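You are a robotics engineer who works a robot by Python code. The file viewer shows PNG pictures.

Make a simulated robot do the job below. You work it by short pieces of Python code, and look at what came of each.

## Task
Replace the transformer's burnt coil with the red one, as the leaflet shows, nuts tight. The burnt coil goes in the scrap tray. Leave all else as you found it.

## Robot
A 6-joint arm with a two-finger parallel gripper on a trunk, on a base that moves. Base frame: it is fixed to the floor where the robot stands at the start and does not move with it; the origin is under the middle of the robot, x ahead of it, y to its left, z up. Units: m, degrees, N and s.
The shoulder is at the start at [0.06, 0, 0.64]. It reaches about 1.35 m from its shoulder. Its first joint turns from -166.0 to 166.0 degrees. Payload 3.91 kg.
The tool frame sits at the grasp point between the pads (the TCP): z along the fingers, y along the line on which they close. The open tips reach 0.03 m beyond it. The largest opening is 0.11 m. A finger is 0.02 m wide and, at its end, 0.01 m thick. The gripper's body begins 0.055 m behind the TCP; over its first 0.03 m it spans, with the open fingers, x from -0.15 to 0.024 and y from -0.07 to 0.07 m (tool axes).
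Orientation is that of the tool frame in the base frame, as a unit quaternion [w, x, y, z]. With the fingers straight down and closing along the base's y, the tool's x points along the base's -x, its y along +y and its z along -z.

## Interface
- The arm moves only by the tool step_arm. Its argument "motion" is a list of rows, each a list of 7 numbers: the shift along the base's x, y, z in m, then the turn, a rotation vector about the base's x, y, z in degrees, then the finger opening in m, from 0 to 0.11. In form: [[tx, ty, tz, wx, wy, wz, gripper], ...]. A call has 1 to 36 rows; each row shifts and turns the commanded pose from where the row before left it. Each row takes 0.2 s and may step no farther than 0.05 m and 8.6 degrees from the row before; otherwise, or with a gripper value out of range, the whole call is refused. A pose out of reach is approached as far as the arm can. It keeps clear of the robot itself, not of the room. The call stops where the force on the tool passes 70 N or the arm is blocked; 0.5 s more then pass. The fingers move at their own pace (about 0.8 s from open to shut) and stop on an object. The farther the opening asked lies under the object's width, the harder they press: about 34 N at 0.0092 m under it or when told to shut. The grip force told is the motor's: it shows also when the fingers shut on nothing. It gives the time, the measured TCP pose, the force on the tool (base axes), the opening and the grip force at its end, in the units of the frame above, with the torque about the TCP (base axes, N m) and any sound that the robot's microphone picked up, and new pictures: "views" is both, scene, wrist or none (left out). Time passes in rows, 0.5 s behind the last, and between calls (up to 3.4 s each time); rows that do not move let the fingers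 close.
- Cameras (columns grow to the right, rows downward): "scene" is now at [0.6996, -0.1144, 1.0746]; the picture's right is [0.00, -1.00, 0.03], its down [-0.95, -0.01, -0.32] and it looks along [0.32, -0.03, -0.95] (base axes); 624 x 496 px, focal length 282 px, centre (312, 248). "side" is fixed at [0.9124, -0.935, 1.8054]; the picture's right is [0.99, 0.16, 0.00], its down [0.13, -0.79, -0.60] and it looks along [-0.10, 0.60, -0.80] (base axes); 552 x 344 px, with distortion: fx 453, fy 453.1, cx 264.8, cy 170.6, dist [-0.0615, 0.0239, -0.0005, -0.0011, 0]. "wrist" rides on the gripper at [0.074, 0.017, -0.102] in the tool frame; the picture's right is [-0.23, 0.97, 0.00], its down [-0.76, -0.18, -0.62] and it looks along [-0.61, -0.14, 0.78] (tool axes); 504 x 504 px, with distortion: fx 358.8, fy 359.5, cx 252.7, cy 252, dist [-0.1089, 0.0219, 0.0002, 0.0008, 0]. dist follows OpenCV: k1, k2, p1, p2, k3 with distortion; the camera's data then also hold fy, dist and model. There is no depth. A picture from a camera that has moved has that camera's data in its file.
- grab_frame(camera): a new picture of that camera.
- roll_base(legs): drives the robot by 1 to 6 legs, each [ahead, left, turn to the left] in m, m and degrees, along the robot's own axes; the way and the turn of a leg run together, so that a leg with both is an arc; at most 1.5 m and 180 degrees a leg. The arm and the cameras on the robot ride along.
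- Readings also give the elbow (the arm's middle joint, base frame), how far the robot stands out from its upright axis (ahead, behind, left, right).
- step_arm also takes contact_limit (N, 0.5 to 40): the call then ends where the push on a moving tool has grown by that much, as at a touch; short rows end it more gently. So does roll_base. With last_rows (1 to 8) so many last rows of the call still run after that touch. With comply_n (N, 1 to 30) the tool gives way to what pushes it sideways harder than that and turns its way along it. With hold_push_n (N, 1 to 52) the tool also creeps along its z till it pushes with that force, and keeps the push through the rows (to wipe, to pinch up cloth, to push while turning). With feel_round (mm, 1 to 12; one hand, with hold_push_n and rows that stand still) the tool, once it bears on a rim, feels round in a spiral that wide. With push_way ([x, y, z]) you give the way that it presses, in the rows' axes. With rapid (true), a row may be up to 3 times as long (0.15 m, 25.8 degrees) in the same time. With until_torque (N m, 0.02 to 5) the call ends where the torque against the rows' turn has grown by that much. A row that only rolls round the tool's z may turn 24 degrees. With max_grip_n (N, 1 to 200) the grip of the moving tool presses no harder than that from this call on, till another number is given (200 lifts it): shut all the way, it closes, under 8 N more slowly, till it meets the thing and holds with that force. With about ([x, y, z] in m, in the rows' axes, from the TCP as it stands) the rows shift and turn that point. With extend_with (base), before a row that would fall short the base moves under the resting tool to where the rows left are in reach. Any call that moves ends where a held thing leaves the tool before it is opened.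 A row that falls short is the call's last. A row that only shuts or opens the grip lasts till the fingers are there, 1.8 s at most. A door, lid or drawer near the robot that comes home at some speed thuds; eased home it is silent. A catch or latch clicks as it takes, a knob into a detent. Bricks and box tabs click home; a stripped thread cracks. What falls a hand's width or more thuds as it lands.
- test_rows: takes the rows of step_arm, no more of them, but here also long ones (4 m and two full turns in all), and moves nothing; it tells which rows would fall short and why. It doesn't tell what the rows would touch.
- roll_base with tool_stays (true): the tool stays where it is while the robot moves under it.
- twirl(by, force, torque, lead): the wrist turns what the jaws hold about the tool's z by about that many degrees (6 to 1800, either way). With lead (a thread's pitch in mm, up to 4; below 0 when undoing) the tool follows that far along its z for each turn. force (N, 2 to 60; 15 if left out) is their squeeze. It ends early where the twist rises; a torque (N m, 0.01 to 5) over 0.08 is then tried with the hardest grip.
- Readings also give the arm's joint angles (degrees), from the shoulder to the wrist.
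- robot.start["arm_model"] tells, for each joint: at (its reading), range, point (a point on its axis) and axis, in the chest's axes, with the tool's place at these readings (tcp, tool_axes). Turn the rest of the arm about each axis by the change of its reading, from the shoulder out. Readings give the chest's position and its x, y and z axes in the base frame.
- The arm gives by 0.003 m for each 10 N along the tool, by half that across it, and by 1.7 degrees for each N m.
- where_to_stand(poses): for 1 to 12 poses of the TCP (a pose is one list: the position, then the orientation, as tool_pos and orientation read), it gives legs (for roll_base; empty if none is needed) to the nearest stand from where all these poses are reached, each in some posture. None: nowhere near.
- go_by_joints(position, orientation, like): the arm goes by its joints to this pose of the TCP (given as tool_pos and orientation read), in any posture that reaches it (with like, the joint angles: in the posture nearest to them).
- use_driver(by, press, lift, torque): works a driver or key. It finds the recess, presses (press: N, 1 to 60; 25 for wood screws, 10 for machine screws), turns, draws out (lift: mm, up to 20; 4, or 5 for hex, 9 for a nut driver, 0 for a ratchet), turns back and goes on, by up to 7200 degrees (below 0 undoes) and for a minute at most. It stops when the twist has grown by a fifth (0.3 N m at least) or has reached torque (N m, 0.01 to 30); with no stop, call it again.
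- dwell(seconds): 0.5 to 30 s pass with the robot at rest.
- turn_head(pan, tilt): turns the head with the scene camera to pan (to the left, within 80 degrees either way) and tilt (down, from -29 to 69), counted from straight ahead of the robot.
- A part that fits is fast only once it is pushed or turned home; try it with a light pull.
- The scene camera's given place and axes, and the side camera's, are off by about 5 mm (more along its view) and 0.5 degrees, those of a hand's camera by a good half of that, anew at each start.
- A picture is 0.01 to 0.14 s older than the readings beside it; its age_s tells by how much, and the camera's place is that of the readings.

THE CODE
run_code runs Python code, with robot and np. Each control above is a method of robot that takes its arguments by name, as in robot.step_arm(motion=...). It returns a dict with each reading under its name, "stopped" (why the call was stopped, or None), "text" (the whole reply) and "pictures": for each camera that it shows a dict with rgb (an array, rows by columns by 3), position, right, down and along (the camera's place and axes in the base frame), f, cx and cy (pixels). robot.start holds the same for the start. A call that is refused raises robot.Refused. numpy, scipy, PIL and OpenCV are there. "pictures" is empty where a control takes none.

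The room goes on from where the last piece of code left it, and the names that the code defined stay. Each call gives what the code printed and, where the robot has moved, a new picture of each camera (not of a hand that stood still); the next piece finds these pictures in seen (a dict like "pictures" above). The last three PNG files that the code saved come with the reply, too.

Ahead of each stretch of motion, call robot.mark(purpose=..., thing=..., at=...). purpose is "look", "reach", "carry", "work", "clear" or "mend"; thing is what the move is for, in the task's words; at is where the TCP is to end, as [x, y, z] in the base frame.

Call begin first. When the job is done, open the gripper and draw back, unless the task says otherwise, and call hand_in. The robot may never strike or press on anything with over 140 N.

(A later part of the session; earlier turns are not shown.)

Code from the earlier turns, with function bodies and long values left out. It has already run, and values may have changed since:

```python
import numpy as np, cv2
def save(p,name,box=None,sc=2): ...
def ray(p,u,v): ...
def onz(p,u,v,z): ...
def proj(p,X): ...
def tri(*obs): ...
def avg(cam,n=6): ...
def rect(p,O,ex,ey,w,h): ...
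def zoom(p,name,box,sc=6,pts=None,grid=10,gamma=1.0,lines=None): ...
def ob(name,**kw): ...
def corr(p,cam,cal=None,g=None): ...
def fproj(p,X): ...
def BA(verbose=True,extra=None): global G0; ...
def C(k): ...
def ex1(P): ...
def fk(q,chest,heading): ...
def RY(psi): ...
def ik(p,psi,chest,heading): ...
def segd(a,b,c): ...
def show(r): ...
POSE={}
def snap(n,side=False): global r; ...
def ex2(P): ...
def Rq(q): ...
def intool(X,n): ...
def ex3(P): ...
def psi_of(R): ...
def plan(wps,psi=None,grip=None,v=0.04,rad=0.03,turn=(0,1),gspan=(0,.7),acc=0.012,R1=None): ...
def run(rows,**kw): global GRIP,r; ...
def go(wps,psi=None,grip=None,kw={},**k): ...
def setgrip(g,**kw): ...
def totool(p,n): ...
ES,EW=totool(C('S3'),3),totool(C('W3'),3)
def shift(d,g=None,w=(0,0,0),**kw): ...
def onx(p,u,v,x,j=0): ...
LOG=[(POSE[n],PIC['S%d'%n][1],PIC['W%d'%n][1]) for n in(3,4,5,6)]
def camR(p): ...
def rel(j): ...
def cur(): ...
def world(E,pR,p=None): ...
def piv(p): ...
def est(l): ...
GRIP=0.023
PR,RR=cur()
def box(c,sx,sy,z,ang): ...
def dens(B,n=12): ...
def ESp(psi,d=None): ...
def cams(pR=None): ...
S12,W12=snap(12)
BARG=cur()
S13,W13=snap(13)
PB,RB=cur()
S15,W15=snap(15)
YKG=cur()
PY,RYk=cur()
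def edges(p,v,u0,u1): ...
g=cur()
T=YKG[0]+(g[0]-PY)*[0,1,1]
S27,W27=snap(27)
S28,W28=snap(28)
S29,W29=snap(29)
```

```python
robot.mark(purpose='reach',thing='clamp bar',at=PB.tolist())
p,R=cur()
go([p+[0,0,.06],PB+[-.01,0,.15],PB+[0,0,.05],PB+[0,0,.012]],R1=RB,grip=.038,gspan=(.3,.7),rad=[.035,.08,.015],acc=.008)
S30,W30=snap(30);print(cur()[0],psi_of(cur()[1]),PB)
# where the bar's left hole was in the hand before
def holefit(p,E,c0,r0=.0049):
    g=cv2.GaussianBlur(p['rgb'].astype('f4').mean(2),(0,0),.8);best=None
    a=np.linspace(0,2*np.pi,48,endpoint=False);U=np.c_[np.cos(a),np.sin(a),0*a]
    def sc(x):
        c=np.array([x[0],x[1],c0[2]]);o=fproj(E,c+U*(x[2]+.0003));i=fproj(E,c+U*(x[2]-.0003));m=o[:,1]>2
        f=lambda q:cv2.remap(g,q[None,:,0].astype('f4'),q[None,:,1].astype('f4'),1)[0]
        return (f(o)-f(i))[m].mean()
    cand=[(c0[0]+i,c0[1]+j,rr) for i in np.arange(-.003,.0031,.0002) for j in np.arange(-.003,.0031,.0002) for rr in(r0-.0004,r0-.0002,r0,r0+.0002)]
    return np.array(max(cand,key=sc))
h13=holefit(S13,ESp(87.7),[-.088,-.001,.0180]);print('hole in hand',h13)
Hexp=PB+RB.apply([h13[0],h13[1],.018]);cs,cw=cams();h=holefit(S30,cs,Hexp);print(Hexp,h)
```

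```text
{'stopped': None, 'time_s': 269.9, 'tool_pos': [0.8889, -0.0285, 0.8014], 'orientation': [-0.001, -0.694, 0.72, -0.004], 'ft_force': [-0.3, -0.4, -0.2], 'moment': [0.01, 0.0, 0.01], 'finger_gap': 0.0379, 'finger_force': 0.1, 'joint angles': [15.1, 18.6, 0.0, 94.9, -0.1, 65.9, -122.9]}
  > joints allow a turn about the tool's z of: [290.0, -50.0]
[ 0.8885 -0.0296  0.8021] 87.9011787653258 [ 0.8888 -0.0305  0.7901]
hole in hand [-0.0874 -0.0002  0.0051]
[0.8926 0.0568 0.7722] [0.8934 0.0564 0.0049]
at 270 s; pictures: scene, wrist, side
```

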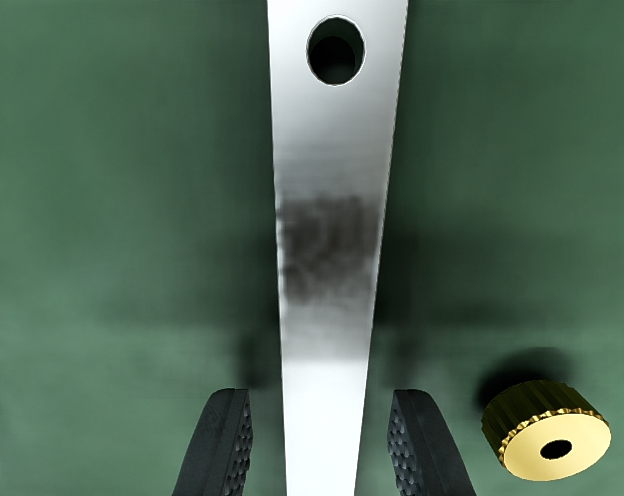

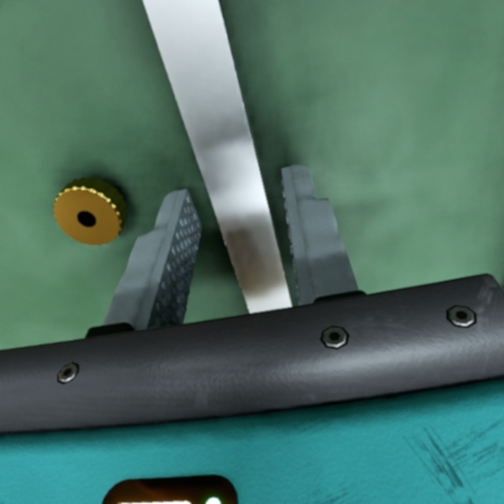

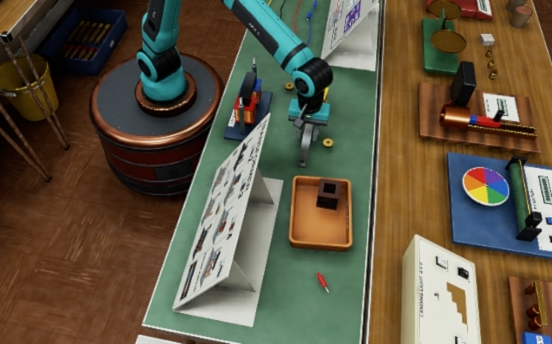

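```python
p,R=cur();d=PB+[.0004,0,.0005]-p
run([list(d/3)+[0,0,-.05,g] for g in(.038,.034,.034)],contact_limit=5)
setgrip(0.015)
S31,W31=snap(31);g=cur();print(g[0],psi_of(g[1]))
robot.mark(purpose='carry',thing='clamp bar',at=BARG[0].tolist())
T=np.array([.7017,.0405,.9585])+(g[0]-PB)*[0,1,1]
go([g[0]+[0,0,.17],T+[.05,-.01,.035],T+[0,0,.03],T],R1=BARG[1]*RB.inv()*g[1],rad=[.08,.025,.015],acc=.008)
S32,W32=snap(32);print(cur()[0],psi_of(cur()[1]),T)
save((255*(np.hstack([S13['rgb'][:200,220:430],S32['rgb'][:200,220:430]])/255.)**.7).astype(np.uint8),'a.png',sc=4)
save((255*(np.hstack([W13['rgb'][:260,100:400],W32['rgb'][:260,100:400]])/255.)**.7).astype(np.uint8),'b.png',sc=3)
```

```text
{'stopped': None, 'time_s': 270.9, 'tool_pos': [0.8881, -0.0305, 0.7903], 'orientation': [0.0, -0.694, 0.72, -0.003], 'ft_force': [-0.3, 0.0, -0.6], 'moment': [0.0, 0.0, 0.0], 'finger_gap': 0.0342, 'finger_force': 0.0, 'joint angles': [15.2, 19.1, 0.0, 95.5, 0.0, 64.9, -123.0]}
  > joints allow a turn about the tool's z of: [290.0, -50.0]
{'stopped': None, 'time_s': 271.5, 'tool_pos': [0.8878, -0.0305, 0.7901], 'orientation': [0.0, -0.694, 0.72, -0.003], 'ft_force': [0.9, -0.5, 0.7], 'moment': [-0.16, 0.0, 0.07], 'finger_gap': 0.0233, 'finger_force': 29.3, 'joint angles': [15.2, 19.1, 0.0, 95.5, -0.1, 64.9, -123.0]}
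  > mean force: [-0.25, -0.33, 0.35]
  > joints allow a turn about the tool's z of: [290.0, -50.0]
[ 0.8881 -0.0312  0.7902] 87.82761521379375
{'stopped': None, 'time_s': 275.0, 'tool_pos': [0.7011, 0.0395, 0.9585], 'orientation': [0.0, -0.694, 0.72, -0.003], 'ft_force': [0.6, -0.1, -1.4], 'moment': [-0.01, 0.01, 0.01], 'finger_gap': 0.0233, 'finger_force': 29.3, 'joint angles': [20.2, -2.6, 0.0, 104.6, 0.0, 77.6, -128.1]}
  > joints allow a turn about the tool's z of: [300.0, -40.0]
[0.7015 0.0393 0.9588] 87.92279017607221 [0.7017 0.0398 0.9586]
at 275 s; pictures: scene, wrist, side, a.png, b.png
```

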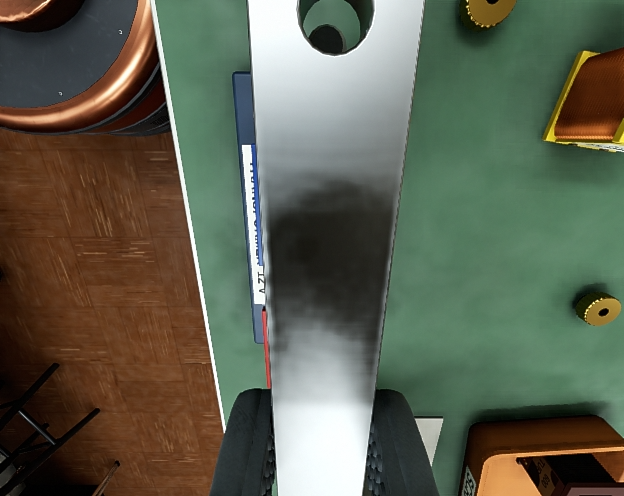

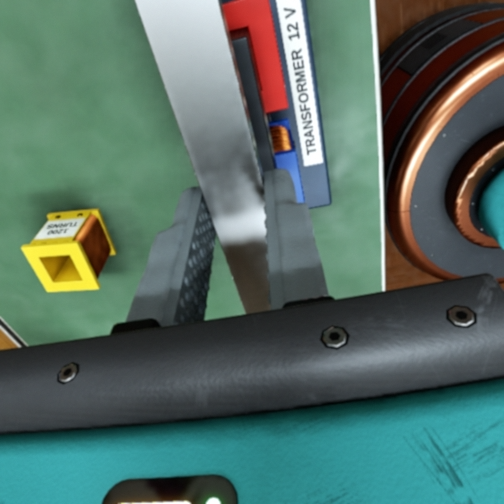

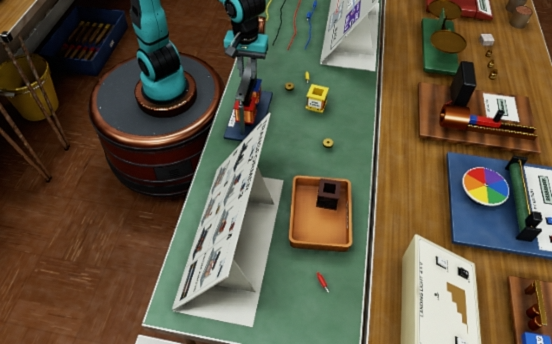

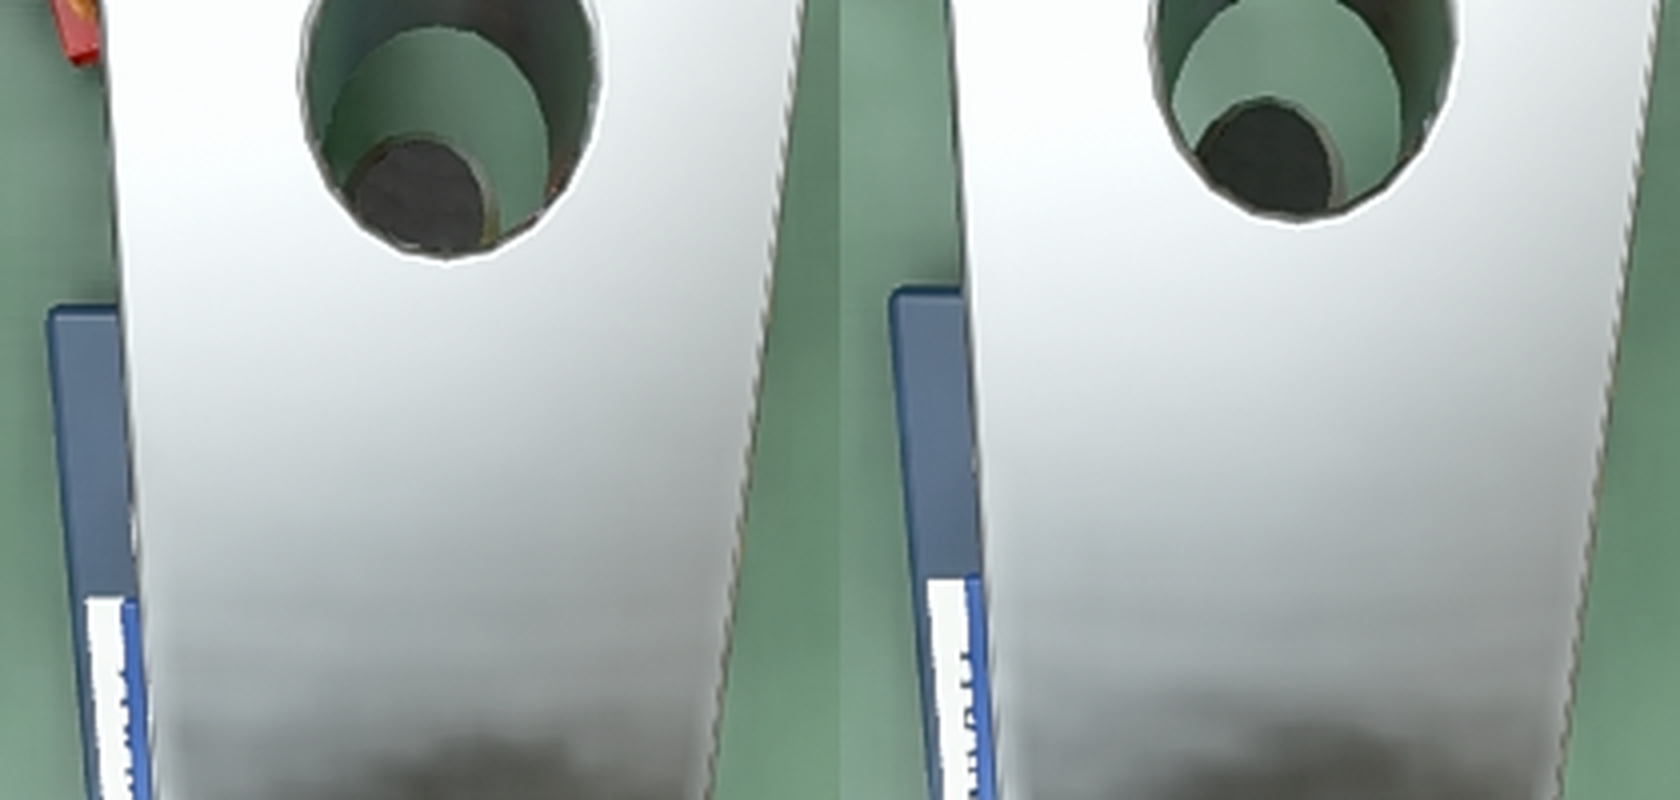

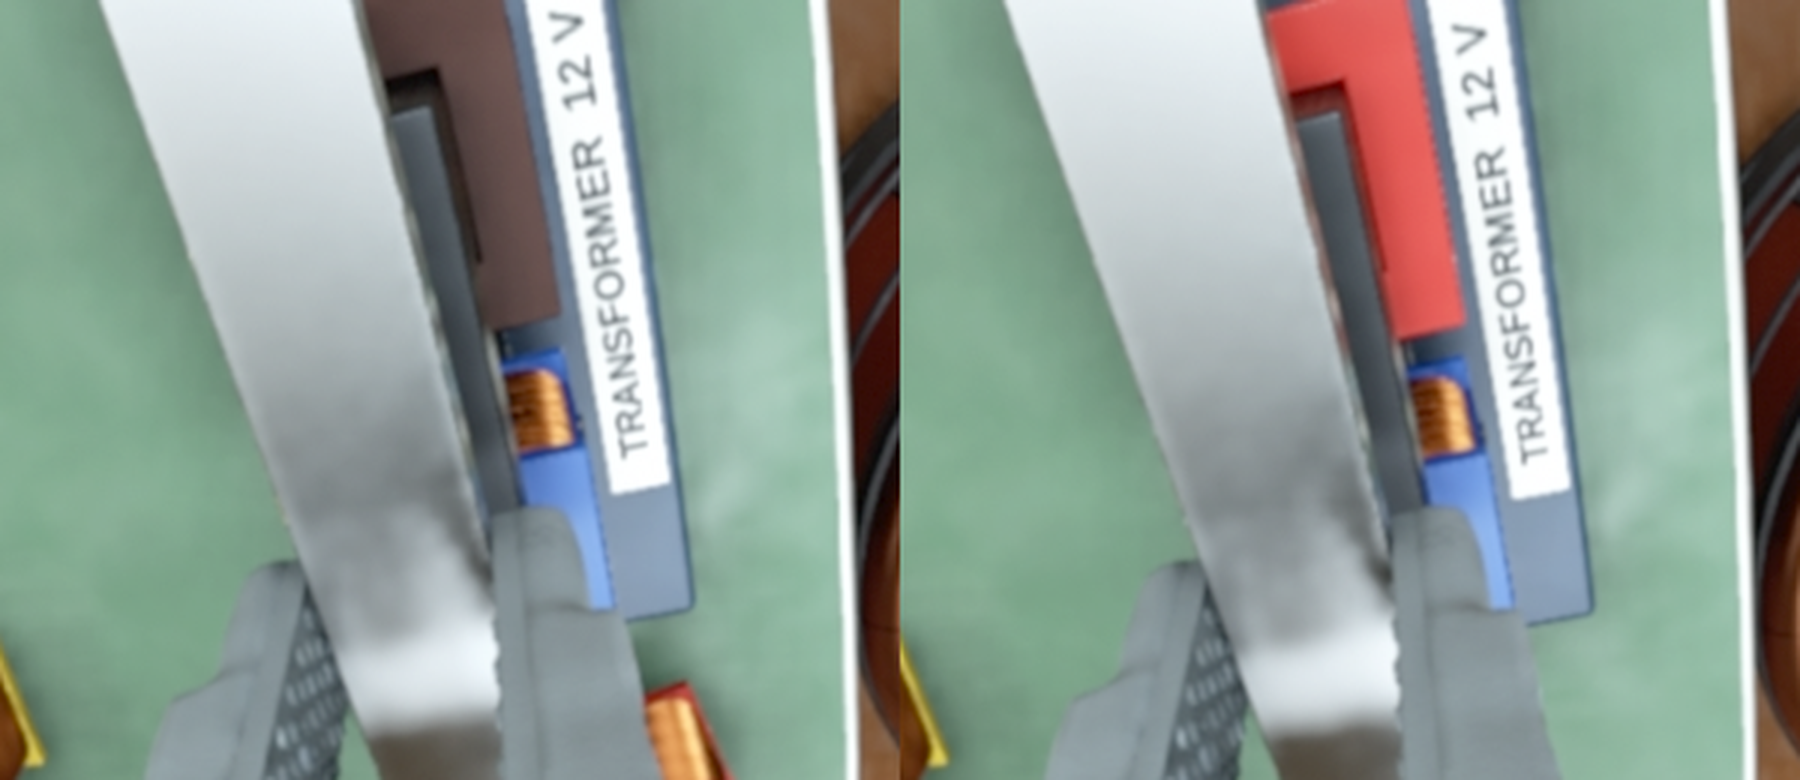

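```python
for n,Sx,Wx,st in[(13,S13,W13,(324,53.5)),(32,S32,W32,(326,43.5))]:
    pR=est([l for l in LOG if l[0] is POSE[n]][0]);cs,cw=cams(pR);E=ESp(87.8)
    h=holefit(Sx,E,[-.088,-.001,.018]);e=edges(Sx,485,277,363);m=(onz(E,e[0],485,.018)+onz(E,e[1],485,.018))/2
    A=pR[0]+pR[1].apply([h[0],h[1],.018]);M=pR[0]+pR[1].apply(m);u=(M-A)/np.linalg.norm(M-A)
    e2=edges(Wx,5,136,219);m2=(onz(EW,e2[0],5,.018)+onz(EW,e2[1],5,.018))/2
    print(n,'left hole',A,'stud',onz(cs,*st,.9255),'right hole',A+u*.176,'wrist mid',pR[0]+pR[1].apply(m2),e,e2)
```

```text
13 left hole [0.7058 0.1289 0.9391] stud [0.7052 0.1281 0.9255] right hole [ 0.6987 -0.047   0.9388] wrist mid [ 0.6995 -0.0306  0.9388] [277.5409063169024, 362.9727246773712] [134.62320976462067, 217.61140811710138]
32 left hole [0.7054 0.1276 0.9405] stud [0.7049 0.1275 0.9255] right hole [ 0.6981 -0.0483  0.9411] wrist mid [ 0.6988 -0.0328  0.941 ] [277.2765001642869, 362.87558092974757] [136.3552303412024, 218.7005741313065]
at 275 s; pictures: none, as the robot has not moved
```

```python
run([[-.0003,0,-.002,0,0,.08,GRIP]]+[[0,0,-.0025,0,0,0,GRIP]]*4+[[0,0,-.004,0,0,0,GRIP]]*4+[[0,0,-.002,0,0,0,GRIP]]*5,contact_limit=6)
S33,W33=snap(33);print(cur()[0],psi_of(cur()[1]))
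save(np.hstack([S12['rgb'],S33['rgb']]),'a.png',sc=1.4)
```

```text
{'stopped': "stopped in row 14: the force on the tool changed by as much as was asked; the commanded pose now lies on the row's line, as far along as the tool got", 'time_s': 278.3, 'tool_pos': [0.7021, 0.0402, 0.9261], 'orientation': [-0.001, -0.694, 0.72, -0.002], 'ft_force': [-1.7, 0.4, -1.4], 'moment': [-0.04, 0.01, 0.03], 'finger_gap': 0.0233, 'finger_force': 28.7, 'joint angles': [20.2, -2.1, 0.0, 107.5, -0.1, 74.2, -128.0]}
  > joints allow a turn about the tool's z of: [300.0, -40.0]
  > stopped in row 14: the force on the tool changed by as much as was asked; the commanded pose now lies on the row's line, as far along as the tool got
[0.7022 0.0399 0.9263] 87.87707520823582
at 278 s; pictures: scene, wrist, side, a.png
```

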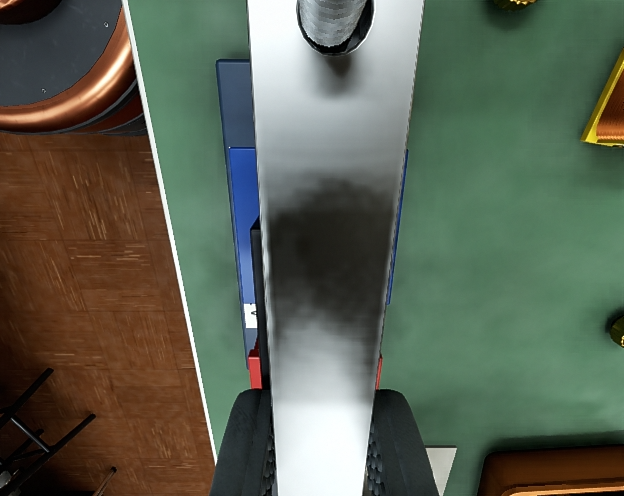

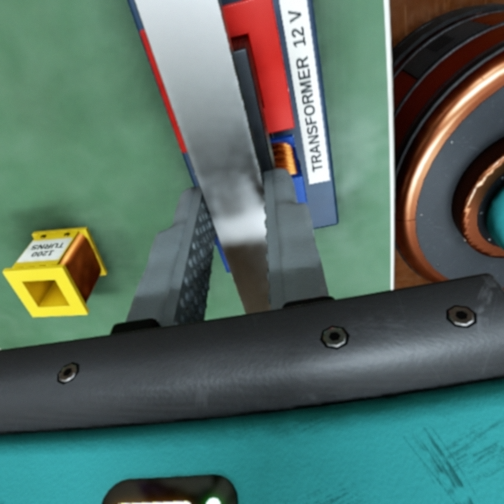

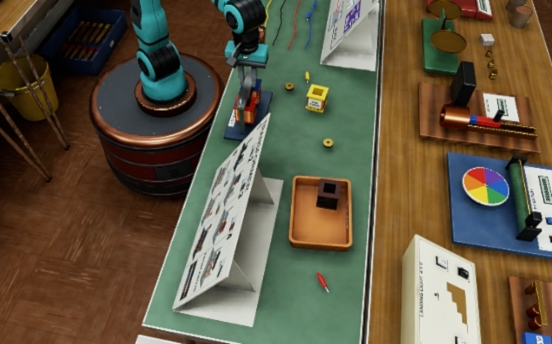

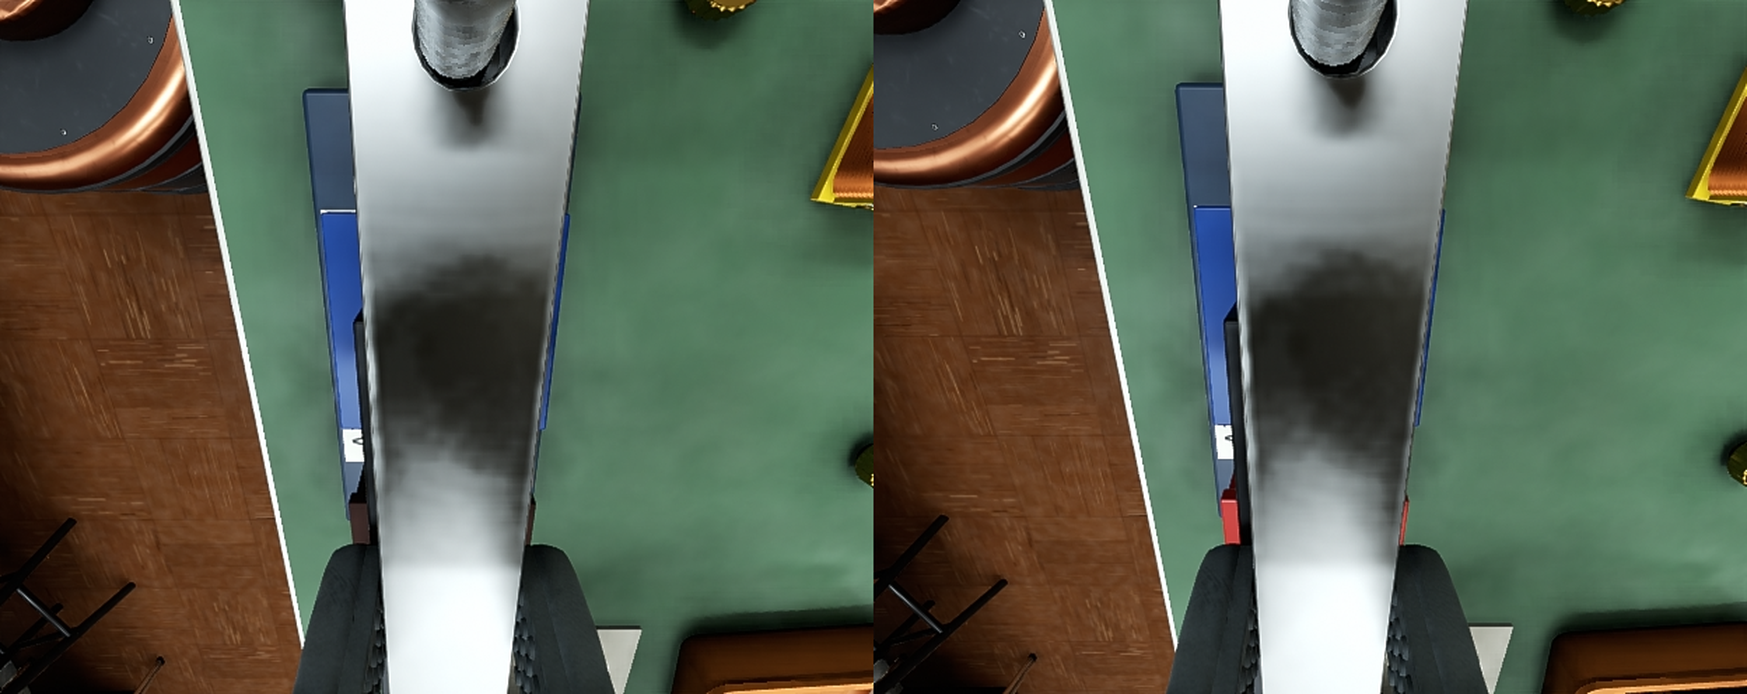

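```python
robot.mark(purpose='clear',thing='clamp bar',at=(cur()[0]+[0,0,.03]).tolist())
setgrip(0.042)
G=PR+[0,0,.0012]
robot.mark(purpose='reach',thing='right nut',at=G.tolist())
p,R=cur()
go([p+[0,0,.045],G+[-.015,0,.15],G+[0,0,.05],G+[0,0,.014]],R1=RR,rad=[.028,.09,.015],acc=.008)
S34,W34=snap(34);print(cur()[0],psi_of(cur()[1]),PR)
def darkc(p,uv,rad,thr=.45):
    g=p['rgb'].astype('f4').max(2);u,v=int(uv[0]),int(uv[1]);v1=min(v+rad,g.shape[0])
    w=g[v-rad:v1,u-rad:u+rad];m=(w<thr*np.median(w)).astype('u1')
    n,lab,st,ce=cv2.connectedComponentsWithStats(m)
    i=min([i for i in range(1,n) if st[i,4]>60],key=lambda i:np.linalg.norm(ce[i]-rad));return ce[i]+[u-rad,v-rad],st[i,2:]
def nutpos(Sx,Wx,z):
    E=ESp(psi_of(cur()[1]));a,sa=darkc(Sx,fproj(E,[0,0,z]),30);b,sb=darkc(Wx,fproj(EW,[0,0,z]),20)
    X=tri((E,*a),(EW,*b));print('nut',a,sa,b,sb,X);return X[0]
nn=nutpos(S34,W34,.027);print(cur()[0]+cur()[1].apply(nn))
```

```text
{'stopped': None, 'time_s': 278.9, 'tool_pos': [0.7021, 0.0386, 0.9258], 'orientation': [-0.001, -0.694, 0.72, -0.002], 'ft_force': [-0.9, -0.4, -0.5], 'moment': [-0.01, 0.04, 0.0], 'finger_gap': 0.0427, 'finger_force': 0.1, 'joint angles': [20.3, -2.1, 0.0, 107.4, 0.0, 74.3, -128.1]}
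  > mean force: [0.17, -0.01, -0.59]
  > joints allow a turn about the tool's z of: [300.0, -40.0]
{'stopped': None, 'time_s': 282.6, 'tool_pos': [0.9541, -0.0388, 0.8087], 'orientation': [-0.001, -0.694, 0.72, -0.002], 'ft_force': [0.7, 0.7, 0.4], 'moment': [-0.01, -0.02, 0.0], 'finger_gap': 0.0427, 'finger_force': 0.1, 'joint angles': [13.0, 24.0, 0.0, 86.1, 0.0, 69.5, -120.8]}
  > joints allow a turn about the tool's z of: [290.0, -50.0]
[ 0.9544 -0.0386  0.8083] 87.89631974297406 [ 0.9549 -0.0401  0.7924]
nut [320.217  410.9596] [ 29  21 470] [237.5551 193.8898] [ 18  17 236] (array([ 0.0013, -0.0002,  0.0283]), [0.0001, 0.0001])
[ 0.9545 -0.04    0.78  ]
at 283 s; pictures: scene, wrist, side
```

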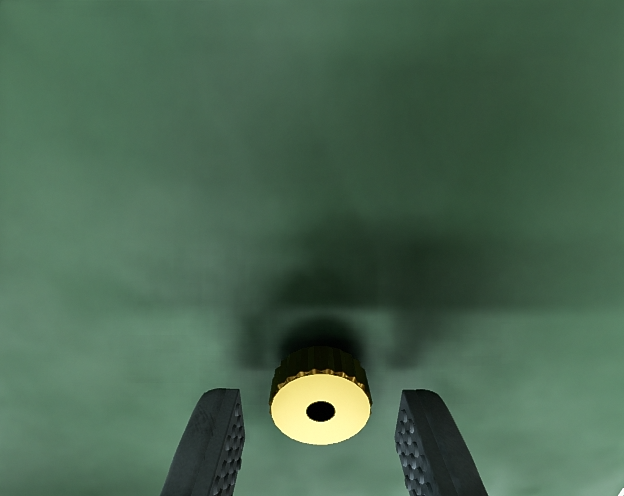

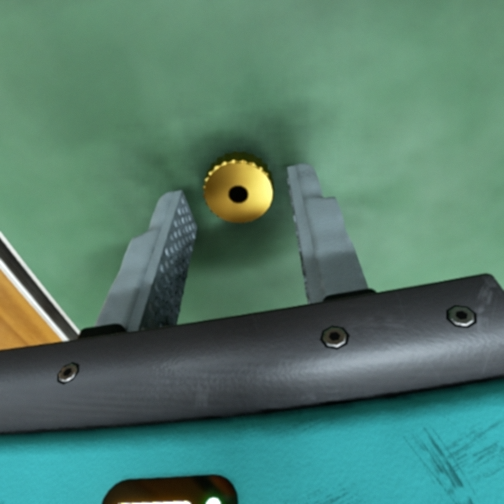

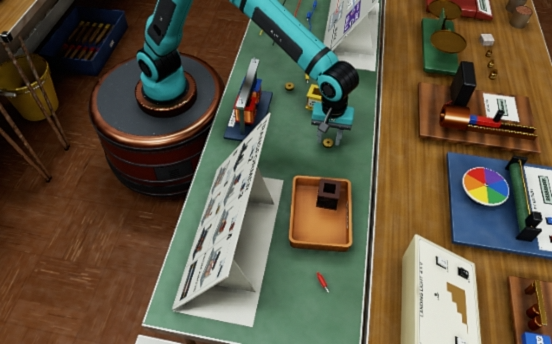

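```python
d=cur()[1].apply([.0009,-.0002,nn[2]-.0132])
run([list(d*a)+[0,0,0,g] for a,g in((.3,.042),(.45,.038),(.25,.038))])
S35,W35=snap(35);print(cur()[0]);nn=nutpos(S35,W35,.0132)
```

```text
{'stopped': None, 'time_s': 283.6, 'tool_pos': [0.9532, -0.0407, 0.792], 'orientation': [-0.001, -0.694, 0.72, -0.002], 'ft_force': [0.9, 0.4, 0.0], 'moment': [0.03, -0.01, 0.01], 'finger_gap': 0.0388, 'finger_force': 0.0, 'joint angles': [13.1, 24.5, 0.0, 87.1, 0.0, 68.1, -120.9]}
  > joints allow a turn about the tool's z of: [290.0, -50.0]
[ 0.9539 -0.0405  0.7923]
nut [322.6656 470.5589] [ 36  22 637] [236.5257 216.4779] [ 20  17 272] (array([ 0.0004, -0.0003,  0.0122]), [0.0001, 0.0001])
at 284 s; pictures: scene, wrist, side
```

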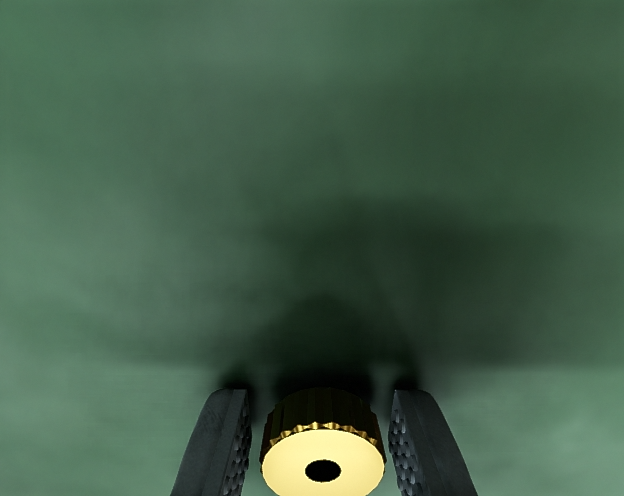

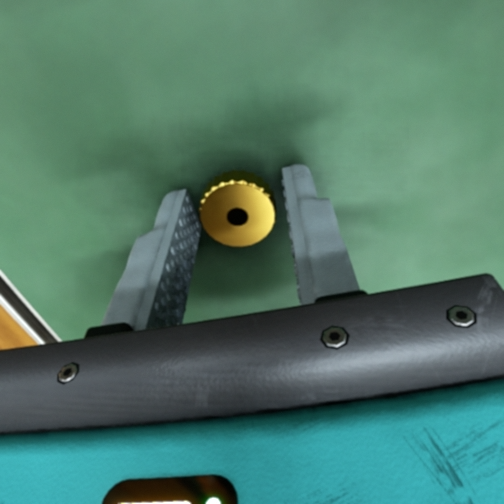

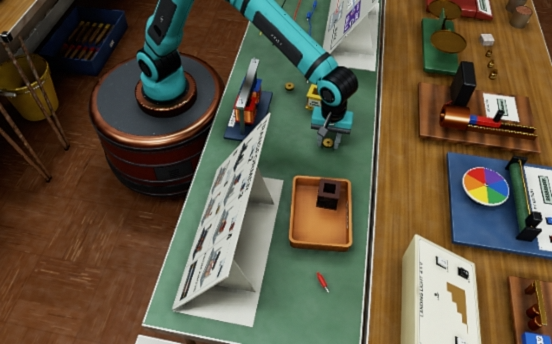

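```python
setgrip(0.023)
SR=np.array([.6981,-.0476,0])
robot.mark(purpose='carry',thing='right nut',at=(SR+[0,0,.944]).tolist())
p,R=cur();T=SR+[0,0,.960]
go([p+[0,0,.17],T+[.05,0,.035],T+[0,0,.03],T],psi=115,rad=[.09,.025,.015],turn=(.15,.85),acc=.008)
S36,W36=snap(36);print(cur()[0],psi_of(cur()[1]));nn=nutpos(S36,W36,.0122)
def circ(c,rr,z):
    a=np.linspace(0,2*np.pi,40);return np.c_[c[0]+rr*np.cos(a),c[1]+rr*np.sin(a),0*a+z]
p,R=cur();NB=p+R.apply(nn+[0,0,.017]);print('nut bottom',NB);cs,cw=cams()
zoom(S36,'a.png',(250,300,390,420),8,lines=[fproj(cs,circ(NB,.004,.9092))],gamma=.7)
zoom(W36,'b.png',(170,70,320,220),7,lines=[fproj(cw,circ(NB,.007,.777)),fproj(cw,dens(box(NB+[.0034,.088,0],.024,.206,.9092,-2.2)))],gamma=.7)
```

```text
{'stopped': None, 'time_s': 284.4, 'tool_pos': [0.9537, -0.0406, 0.7922], 'orientation': [-0.001, -0.694, 0.72, 0.0], 'ft_force': [0.2, 0.0, 0.3], 'moment': [-0.02, 0.02, 0.0], 'finger_gap': 0.0275, 'finger_force': 13.6, 'joint angles': [13.1, 24.6, 0.0, 86.9, 0.0, 68.2, -120.9]}
  > mean force: [-0.01, -0.1, 0.12]
  > joints allow a turn about the tool's z of: [290.0, -50.0]
{'stopped': None, 'time_s': 288.2, 'tool_pos': [0.7001, -0.047, 0.9623], 'orientation': [-0.004, 0.844, -0.536, 0.0], 'ft_force': [-0.9, 0.6, -0.2], 'moment': [0.02, 0.01, 0.01], 'finger_gap': 0.0275, 'finger_force': 13.9, 'joint angles': [26.7, 2.9, 0.0, 98.2, 0.5, 78.7, -161.7]}
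  > joints allow a turn about the tool's z of: [330.0, -10.0]
[ 0.6992 -0.0477  0.9618] 115.10082110488544
nut [320.4259 471.9537] [ 36  23 648] [237.8815 216.5074] [ 21  16 270] (array([ 0.0003, -0.    ,  0.0122]), [0.0001, 0.0001])
nut bottom [ 0.6994 -0.0478  0.9326]
at 288 s; pictures: scene, wrist, side, a.png, b.png
```

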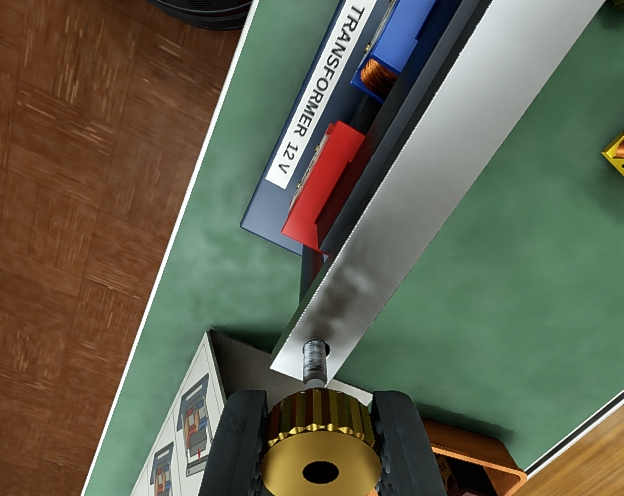

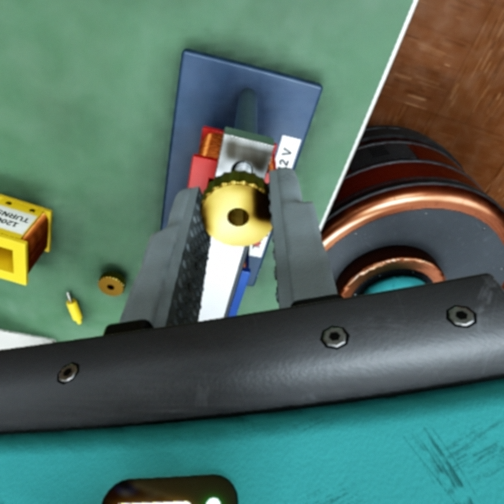

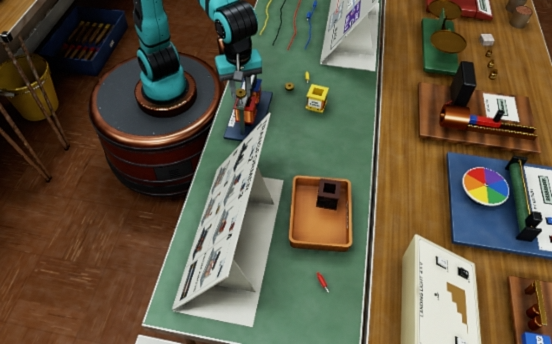

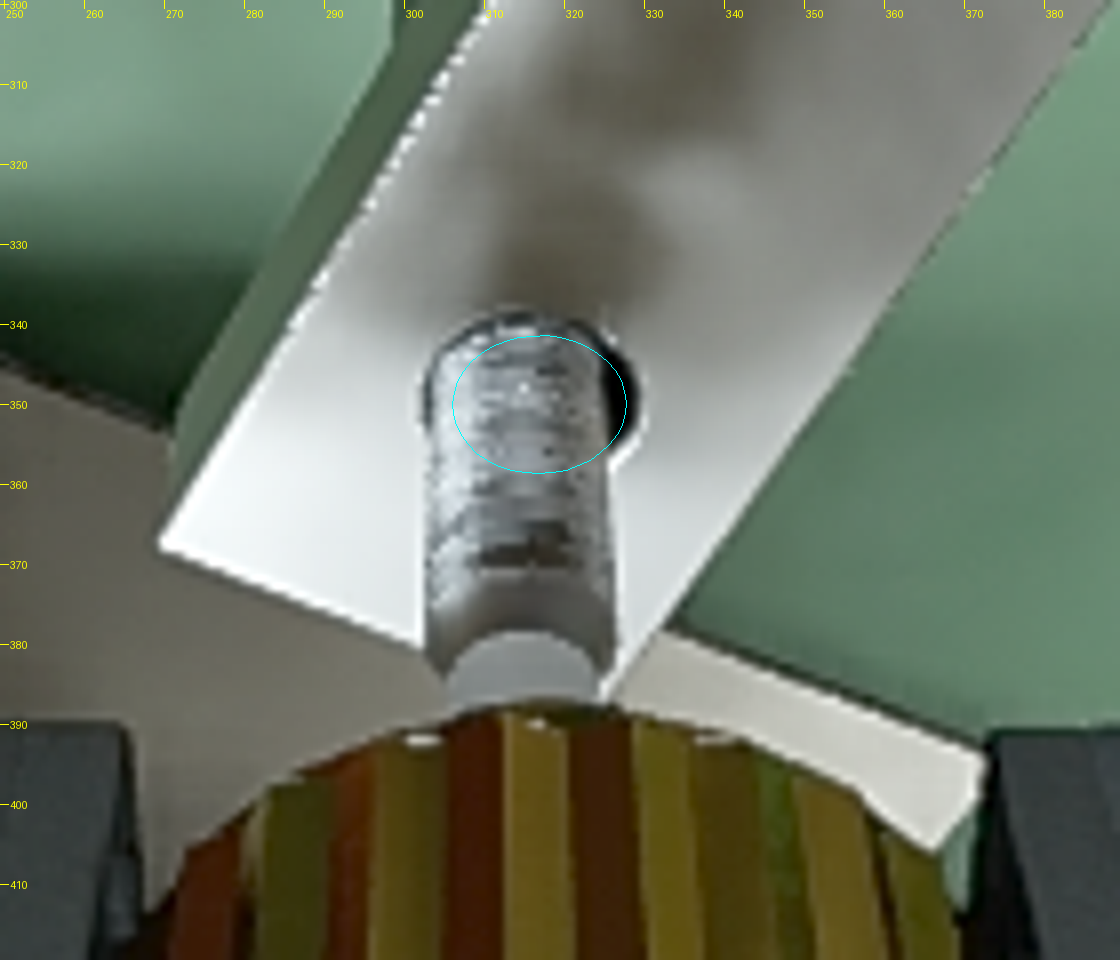

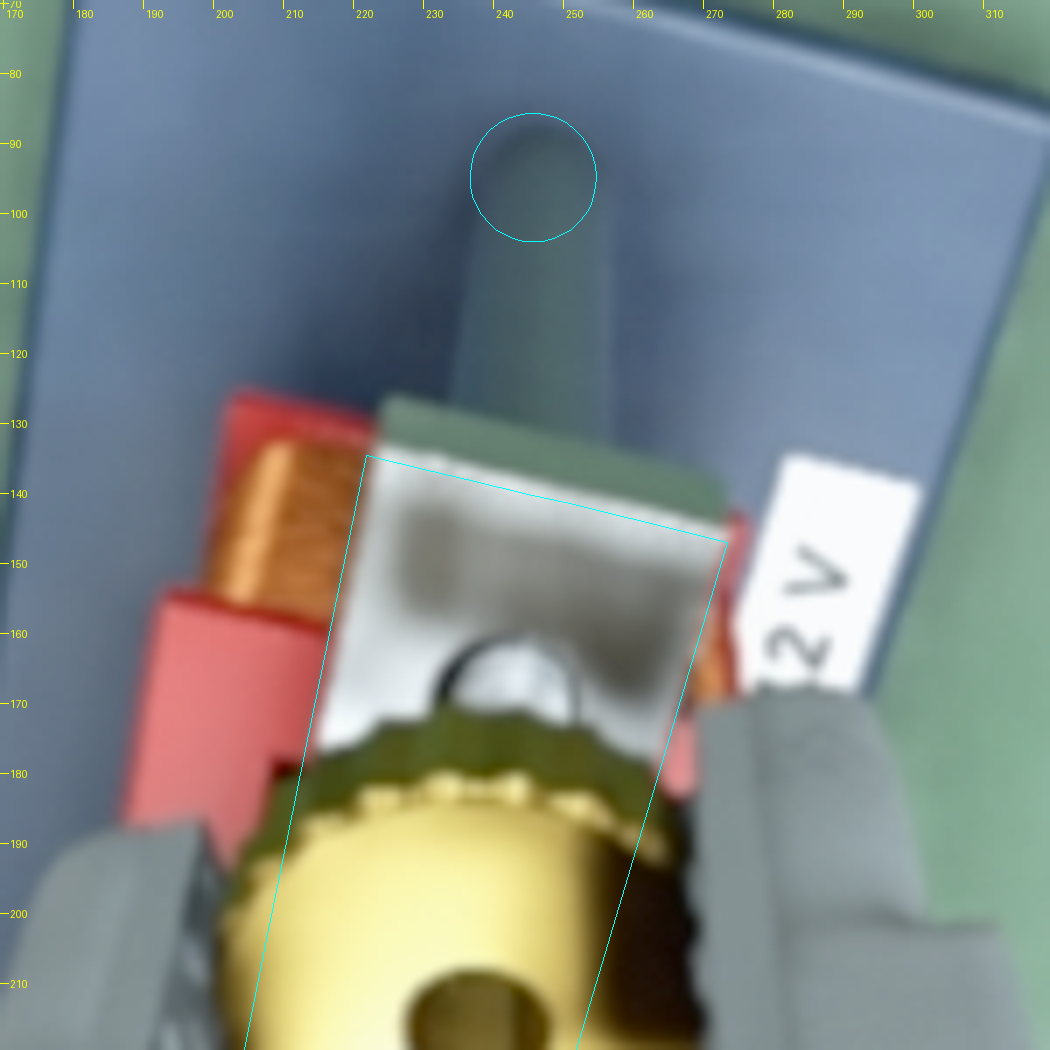

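```python
st=onz(cs,314.6,385.3,.9255);st2=tri((cs,314,349),(cw,243,169.5));print(st,st2,NB)
w=np.degrees((RY(115)*R.inv()).as_rotvec());print(w)
d=np.r_[(np.array([.6982,-.0479])-NB[:2]),0]-np.cross(np.radians(w*.7),[0,0,-.029]);print(d)
run([[d[0],d[1],-.002]+list(w*.7)+[GRIP]]+[[0,0,-.002,0,0,0,GRIP]]*10,contact_limit=4)
S37,W37=snap(37);print(cur()[0],psi_of(cur()[1]));nn=nutpos(S37,W37,.0122)
zoom(S37,'a.png',(230,330,410,496),6,gamma=.7)
```

```text
[ 0.6982 -0.0476  0.9255] (array([ 0.6983, -0.0481,  0.9087]), [0.0, 0.0]) [ 0.6994 -0.0478  0.9326]
[-0.3533  0.2012 -0.1001]
[-0.0012  0.      0.    ]
{'stopped': "stopped in row 11: the force on the tool changed by as much as was asked; the commanded pose now lies on the row's line, as far along as the tool got", 'time_s': 290.9, 'tool_pos': [0.6977, -0.0462, 0.9436], 'orientation': [0.002, 0.844, -0.536, 0.001], 'ft_force': [2.3, -2.7, -1.6], 'moment': [0.03, -0.04, 0.0], 'finger_gap': 0.0275, 'finger_force': 13.7, 'joint angles': [26.5, 2.9, 0.0, 100.1, -0.1, 76.5, -161.5]}
  > joints allow a turn about the tool's z of: [330.0, -10.0]
  > stopped in row 11: the force on the tool changed by as much as was asked; the commanded pose now lies on the row's line, as far along as the tool got
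[ 0.6978 -0.0465  0.9435] 115.1043250084246
nut [320.2882 471.2508] [ 36  23 642] [237.8495 217.9029] [ 21  14 206] (array([-0.0002, -0.0001,  0.012 ]), [0.0, 0.0])
at 291 s; pictures: scene, wrist, side, a.png
```

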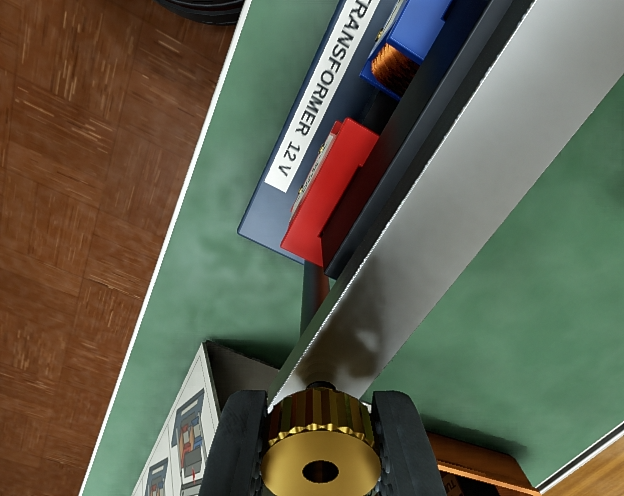

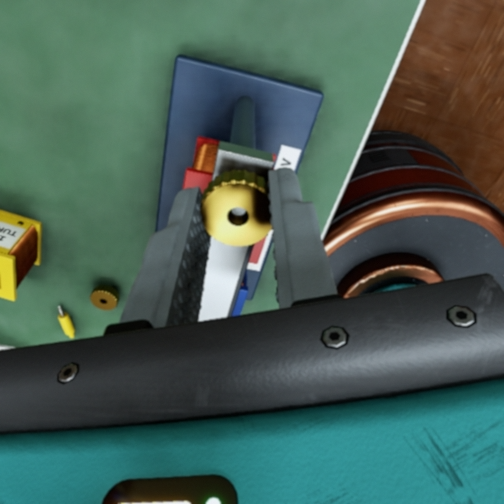

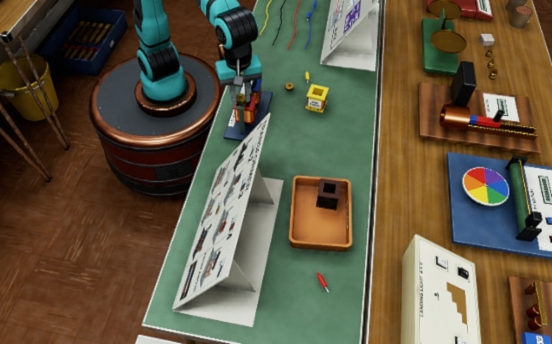

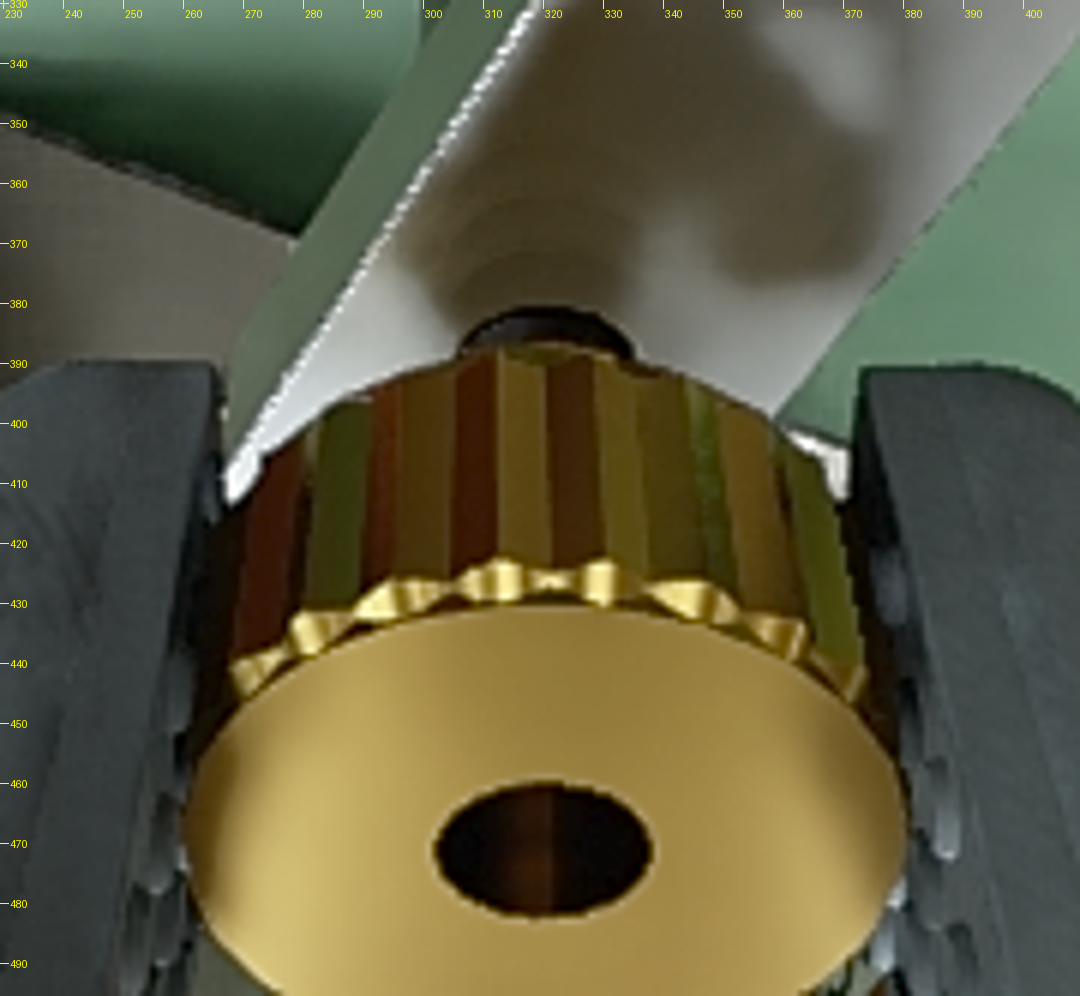

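```python
robot.mark(purpose='work',thing='right nut',at=(SR+[0,0,.9385]).tolist())
shift([.0003,-.0006,-.0004])
r=robot.twirl(by=1080,force=15,lead=1.25);show(r);GRIP=r['finger_gap']
S38,W38=snap(38);print(cur()[0],psi_of(cur()[1]))
zoom(S38,'a.png',(190,330,440,496),6,pts=fproj(ESp(psi_of(cur()[1])),[0,0,.0122]),gamma=.7)
zoom(W38,'b.png',(150,120,380,320),6,pts=fproj(EW,[0,0,.0122]),gamma=.7)
```

```text
{'stopped': None, 'time_s': 291.2, 'tool_pos': [0.6977, -0.0462, 0.9436], 'orientation': [0.002, 0.844, -0.536, 0.001], 'ft_force': [2.3, -3.2, 0.9], 'moment': [0.01, -0.01, 0.01], 'finger_gap': 0.0275, 'finger_force': 13.9, 'joint angles': [26.5, 2.9, 0.0, 100.1, -0.1, 76.5, -161.5]}
  > joints allow a turn about the tool's z of: [330.0, -10.0]
{'stopped': None, 'time_s': 335.0, 'tool_pos': [0.6977, -0.0484, 0.9392], 'orientation': [0.002, 0.534, 0.846, -0.004], 'ft_force': [0.4, 0.1, 0.0], 'moment': [0.01, 0.0, -0.01], 'finger_gap': 0.0423, 'finger_force': 0.1, 'joint angles': [26.5, 3.1, 0.0, 100.4, -0.4, 76.1, 18.2]}
  > mean force: [-0.18, 0.81, 0.86]
  > fingers rolled: 1080.0
  > strokes: 7
[ 0.6977 -0.0481  0.9396] -64.53151696672965
at 335 s; pictures: scene, wrist, side, a.png, b.png
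```

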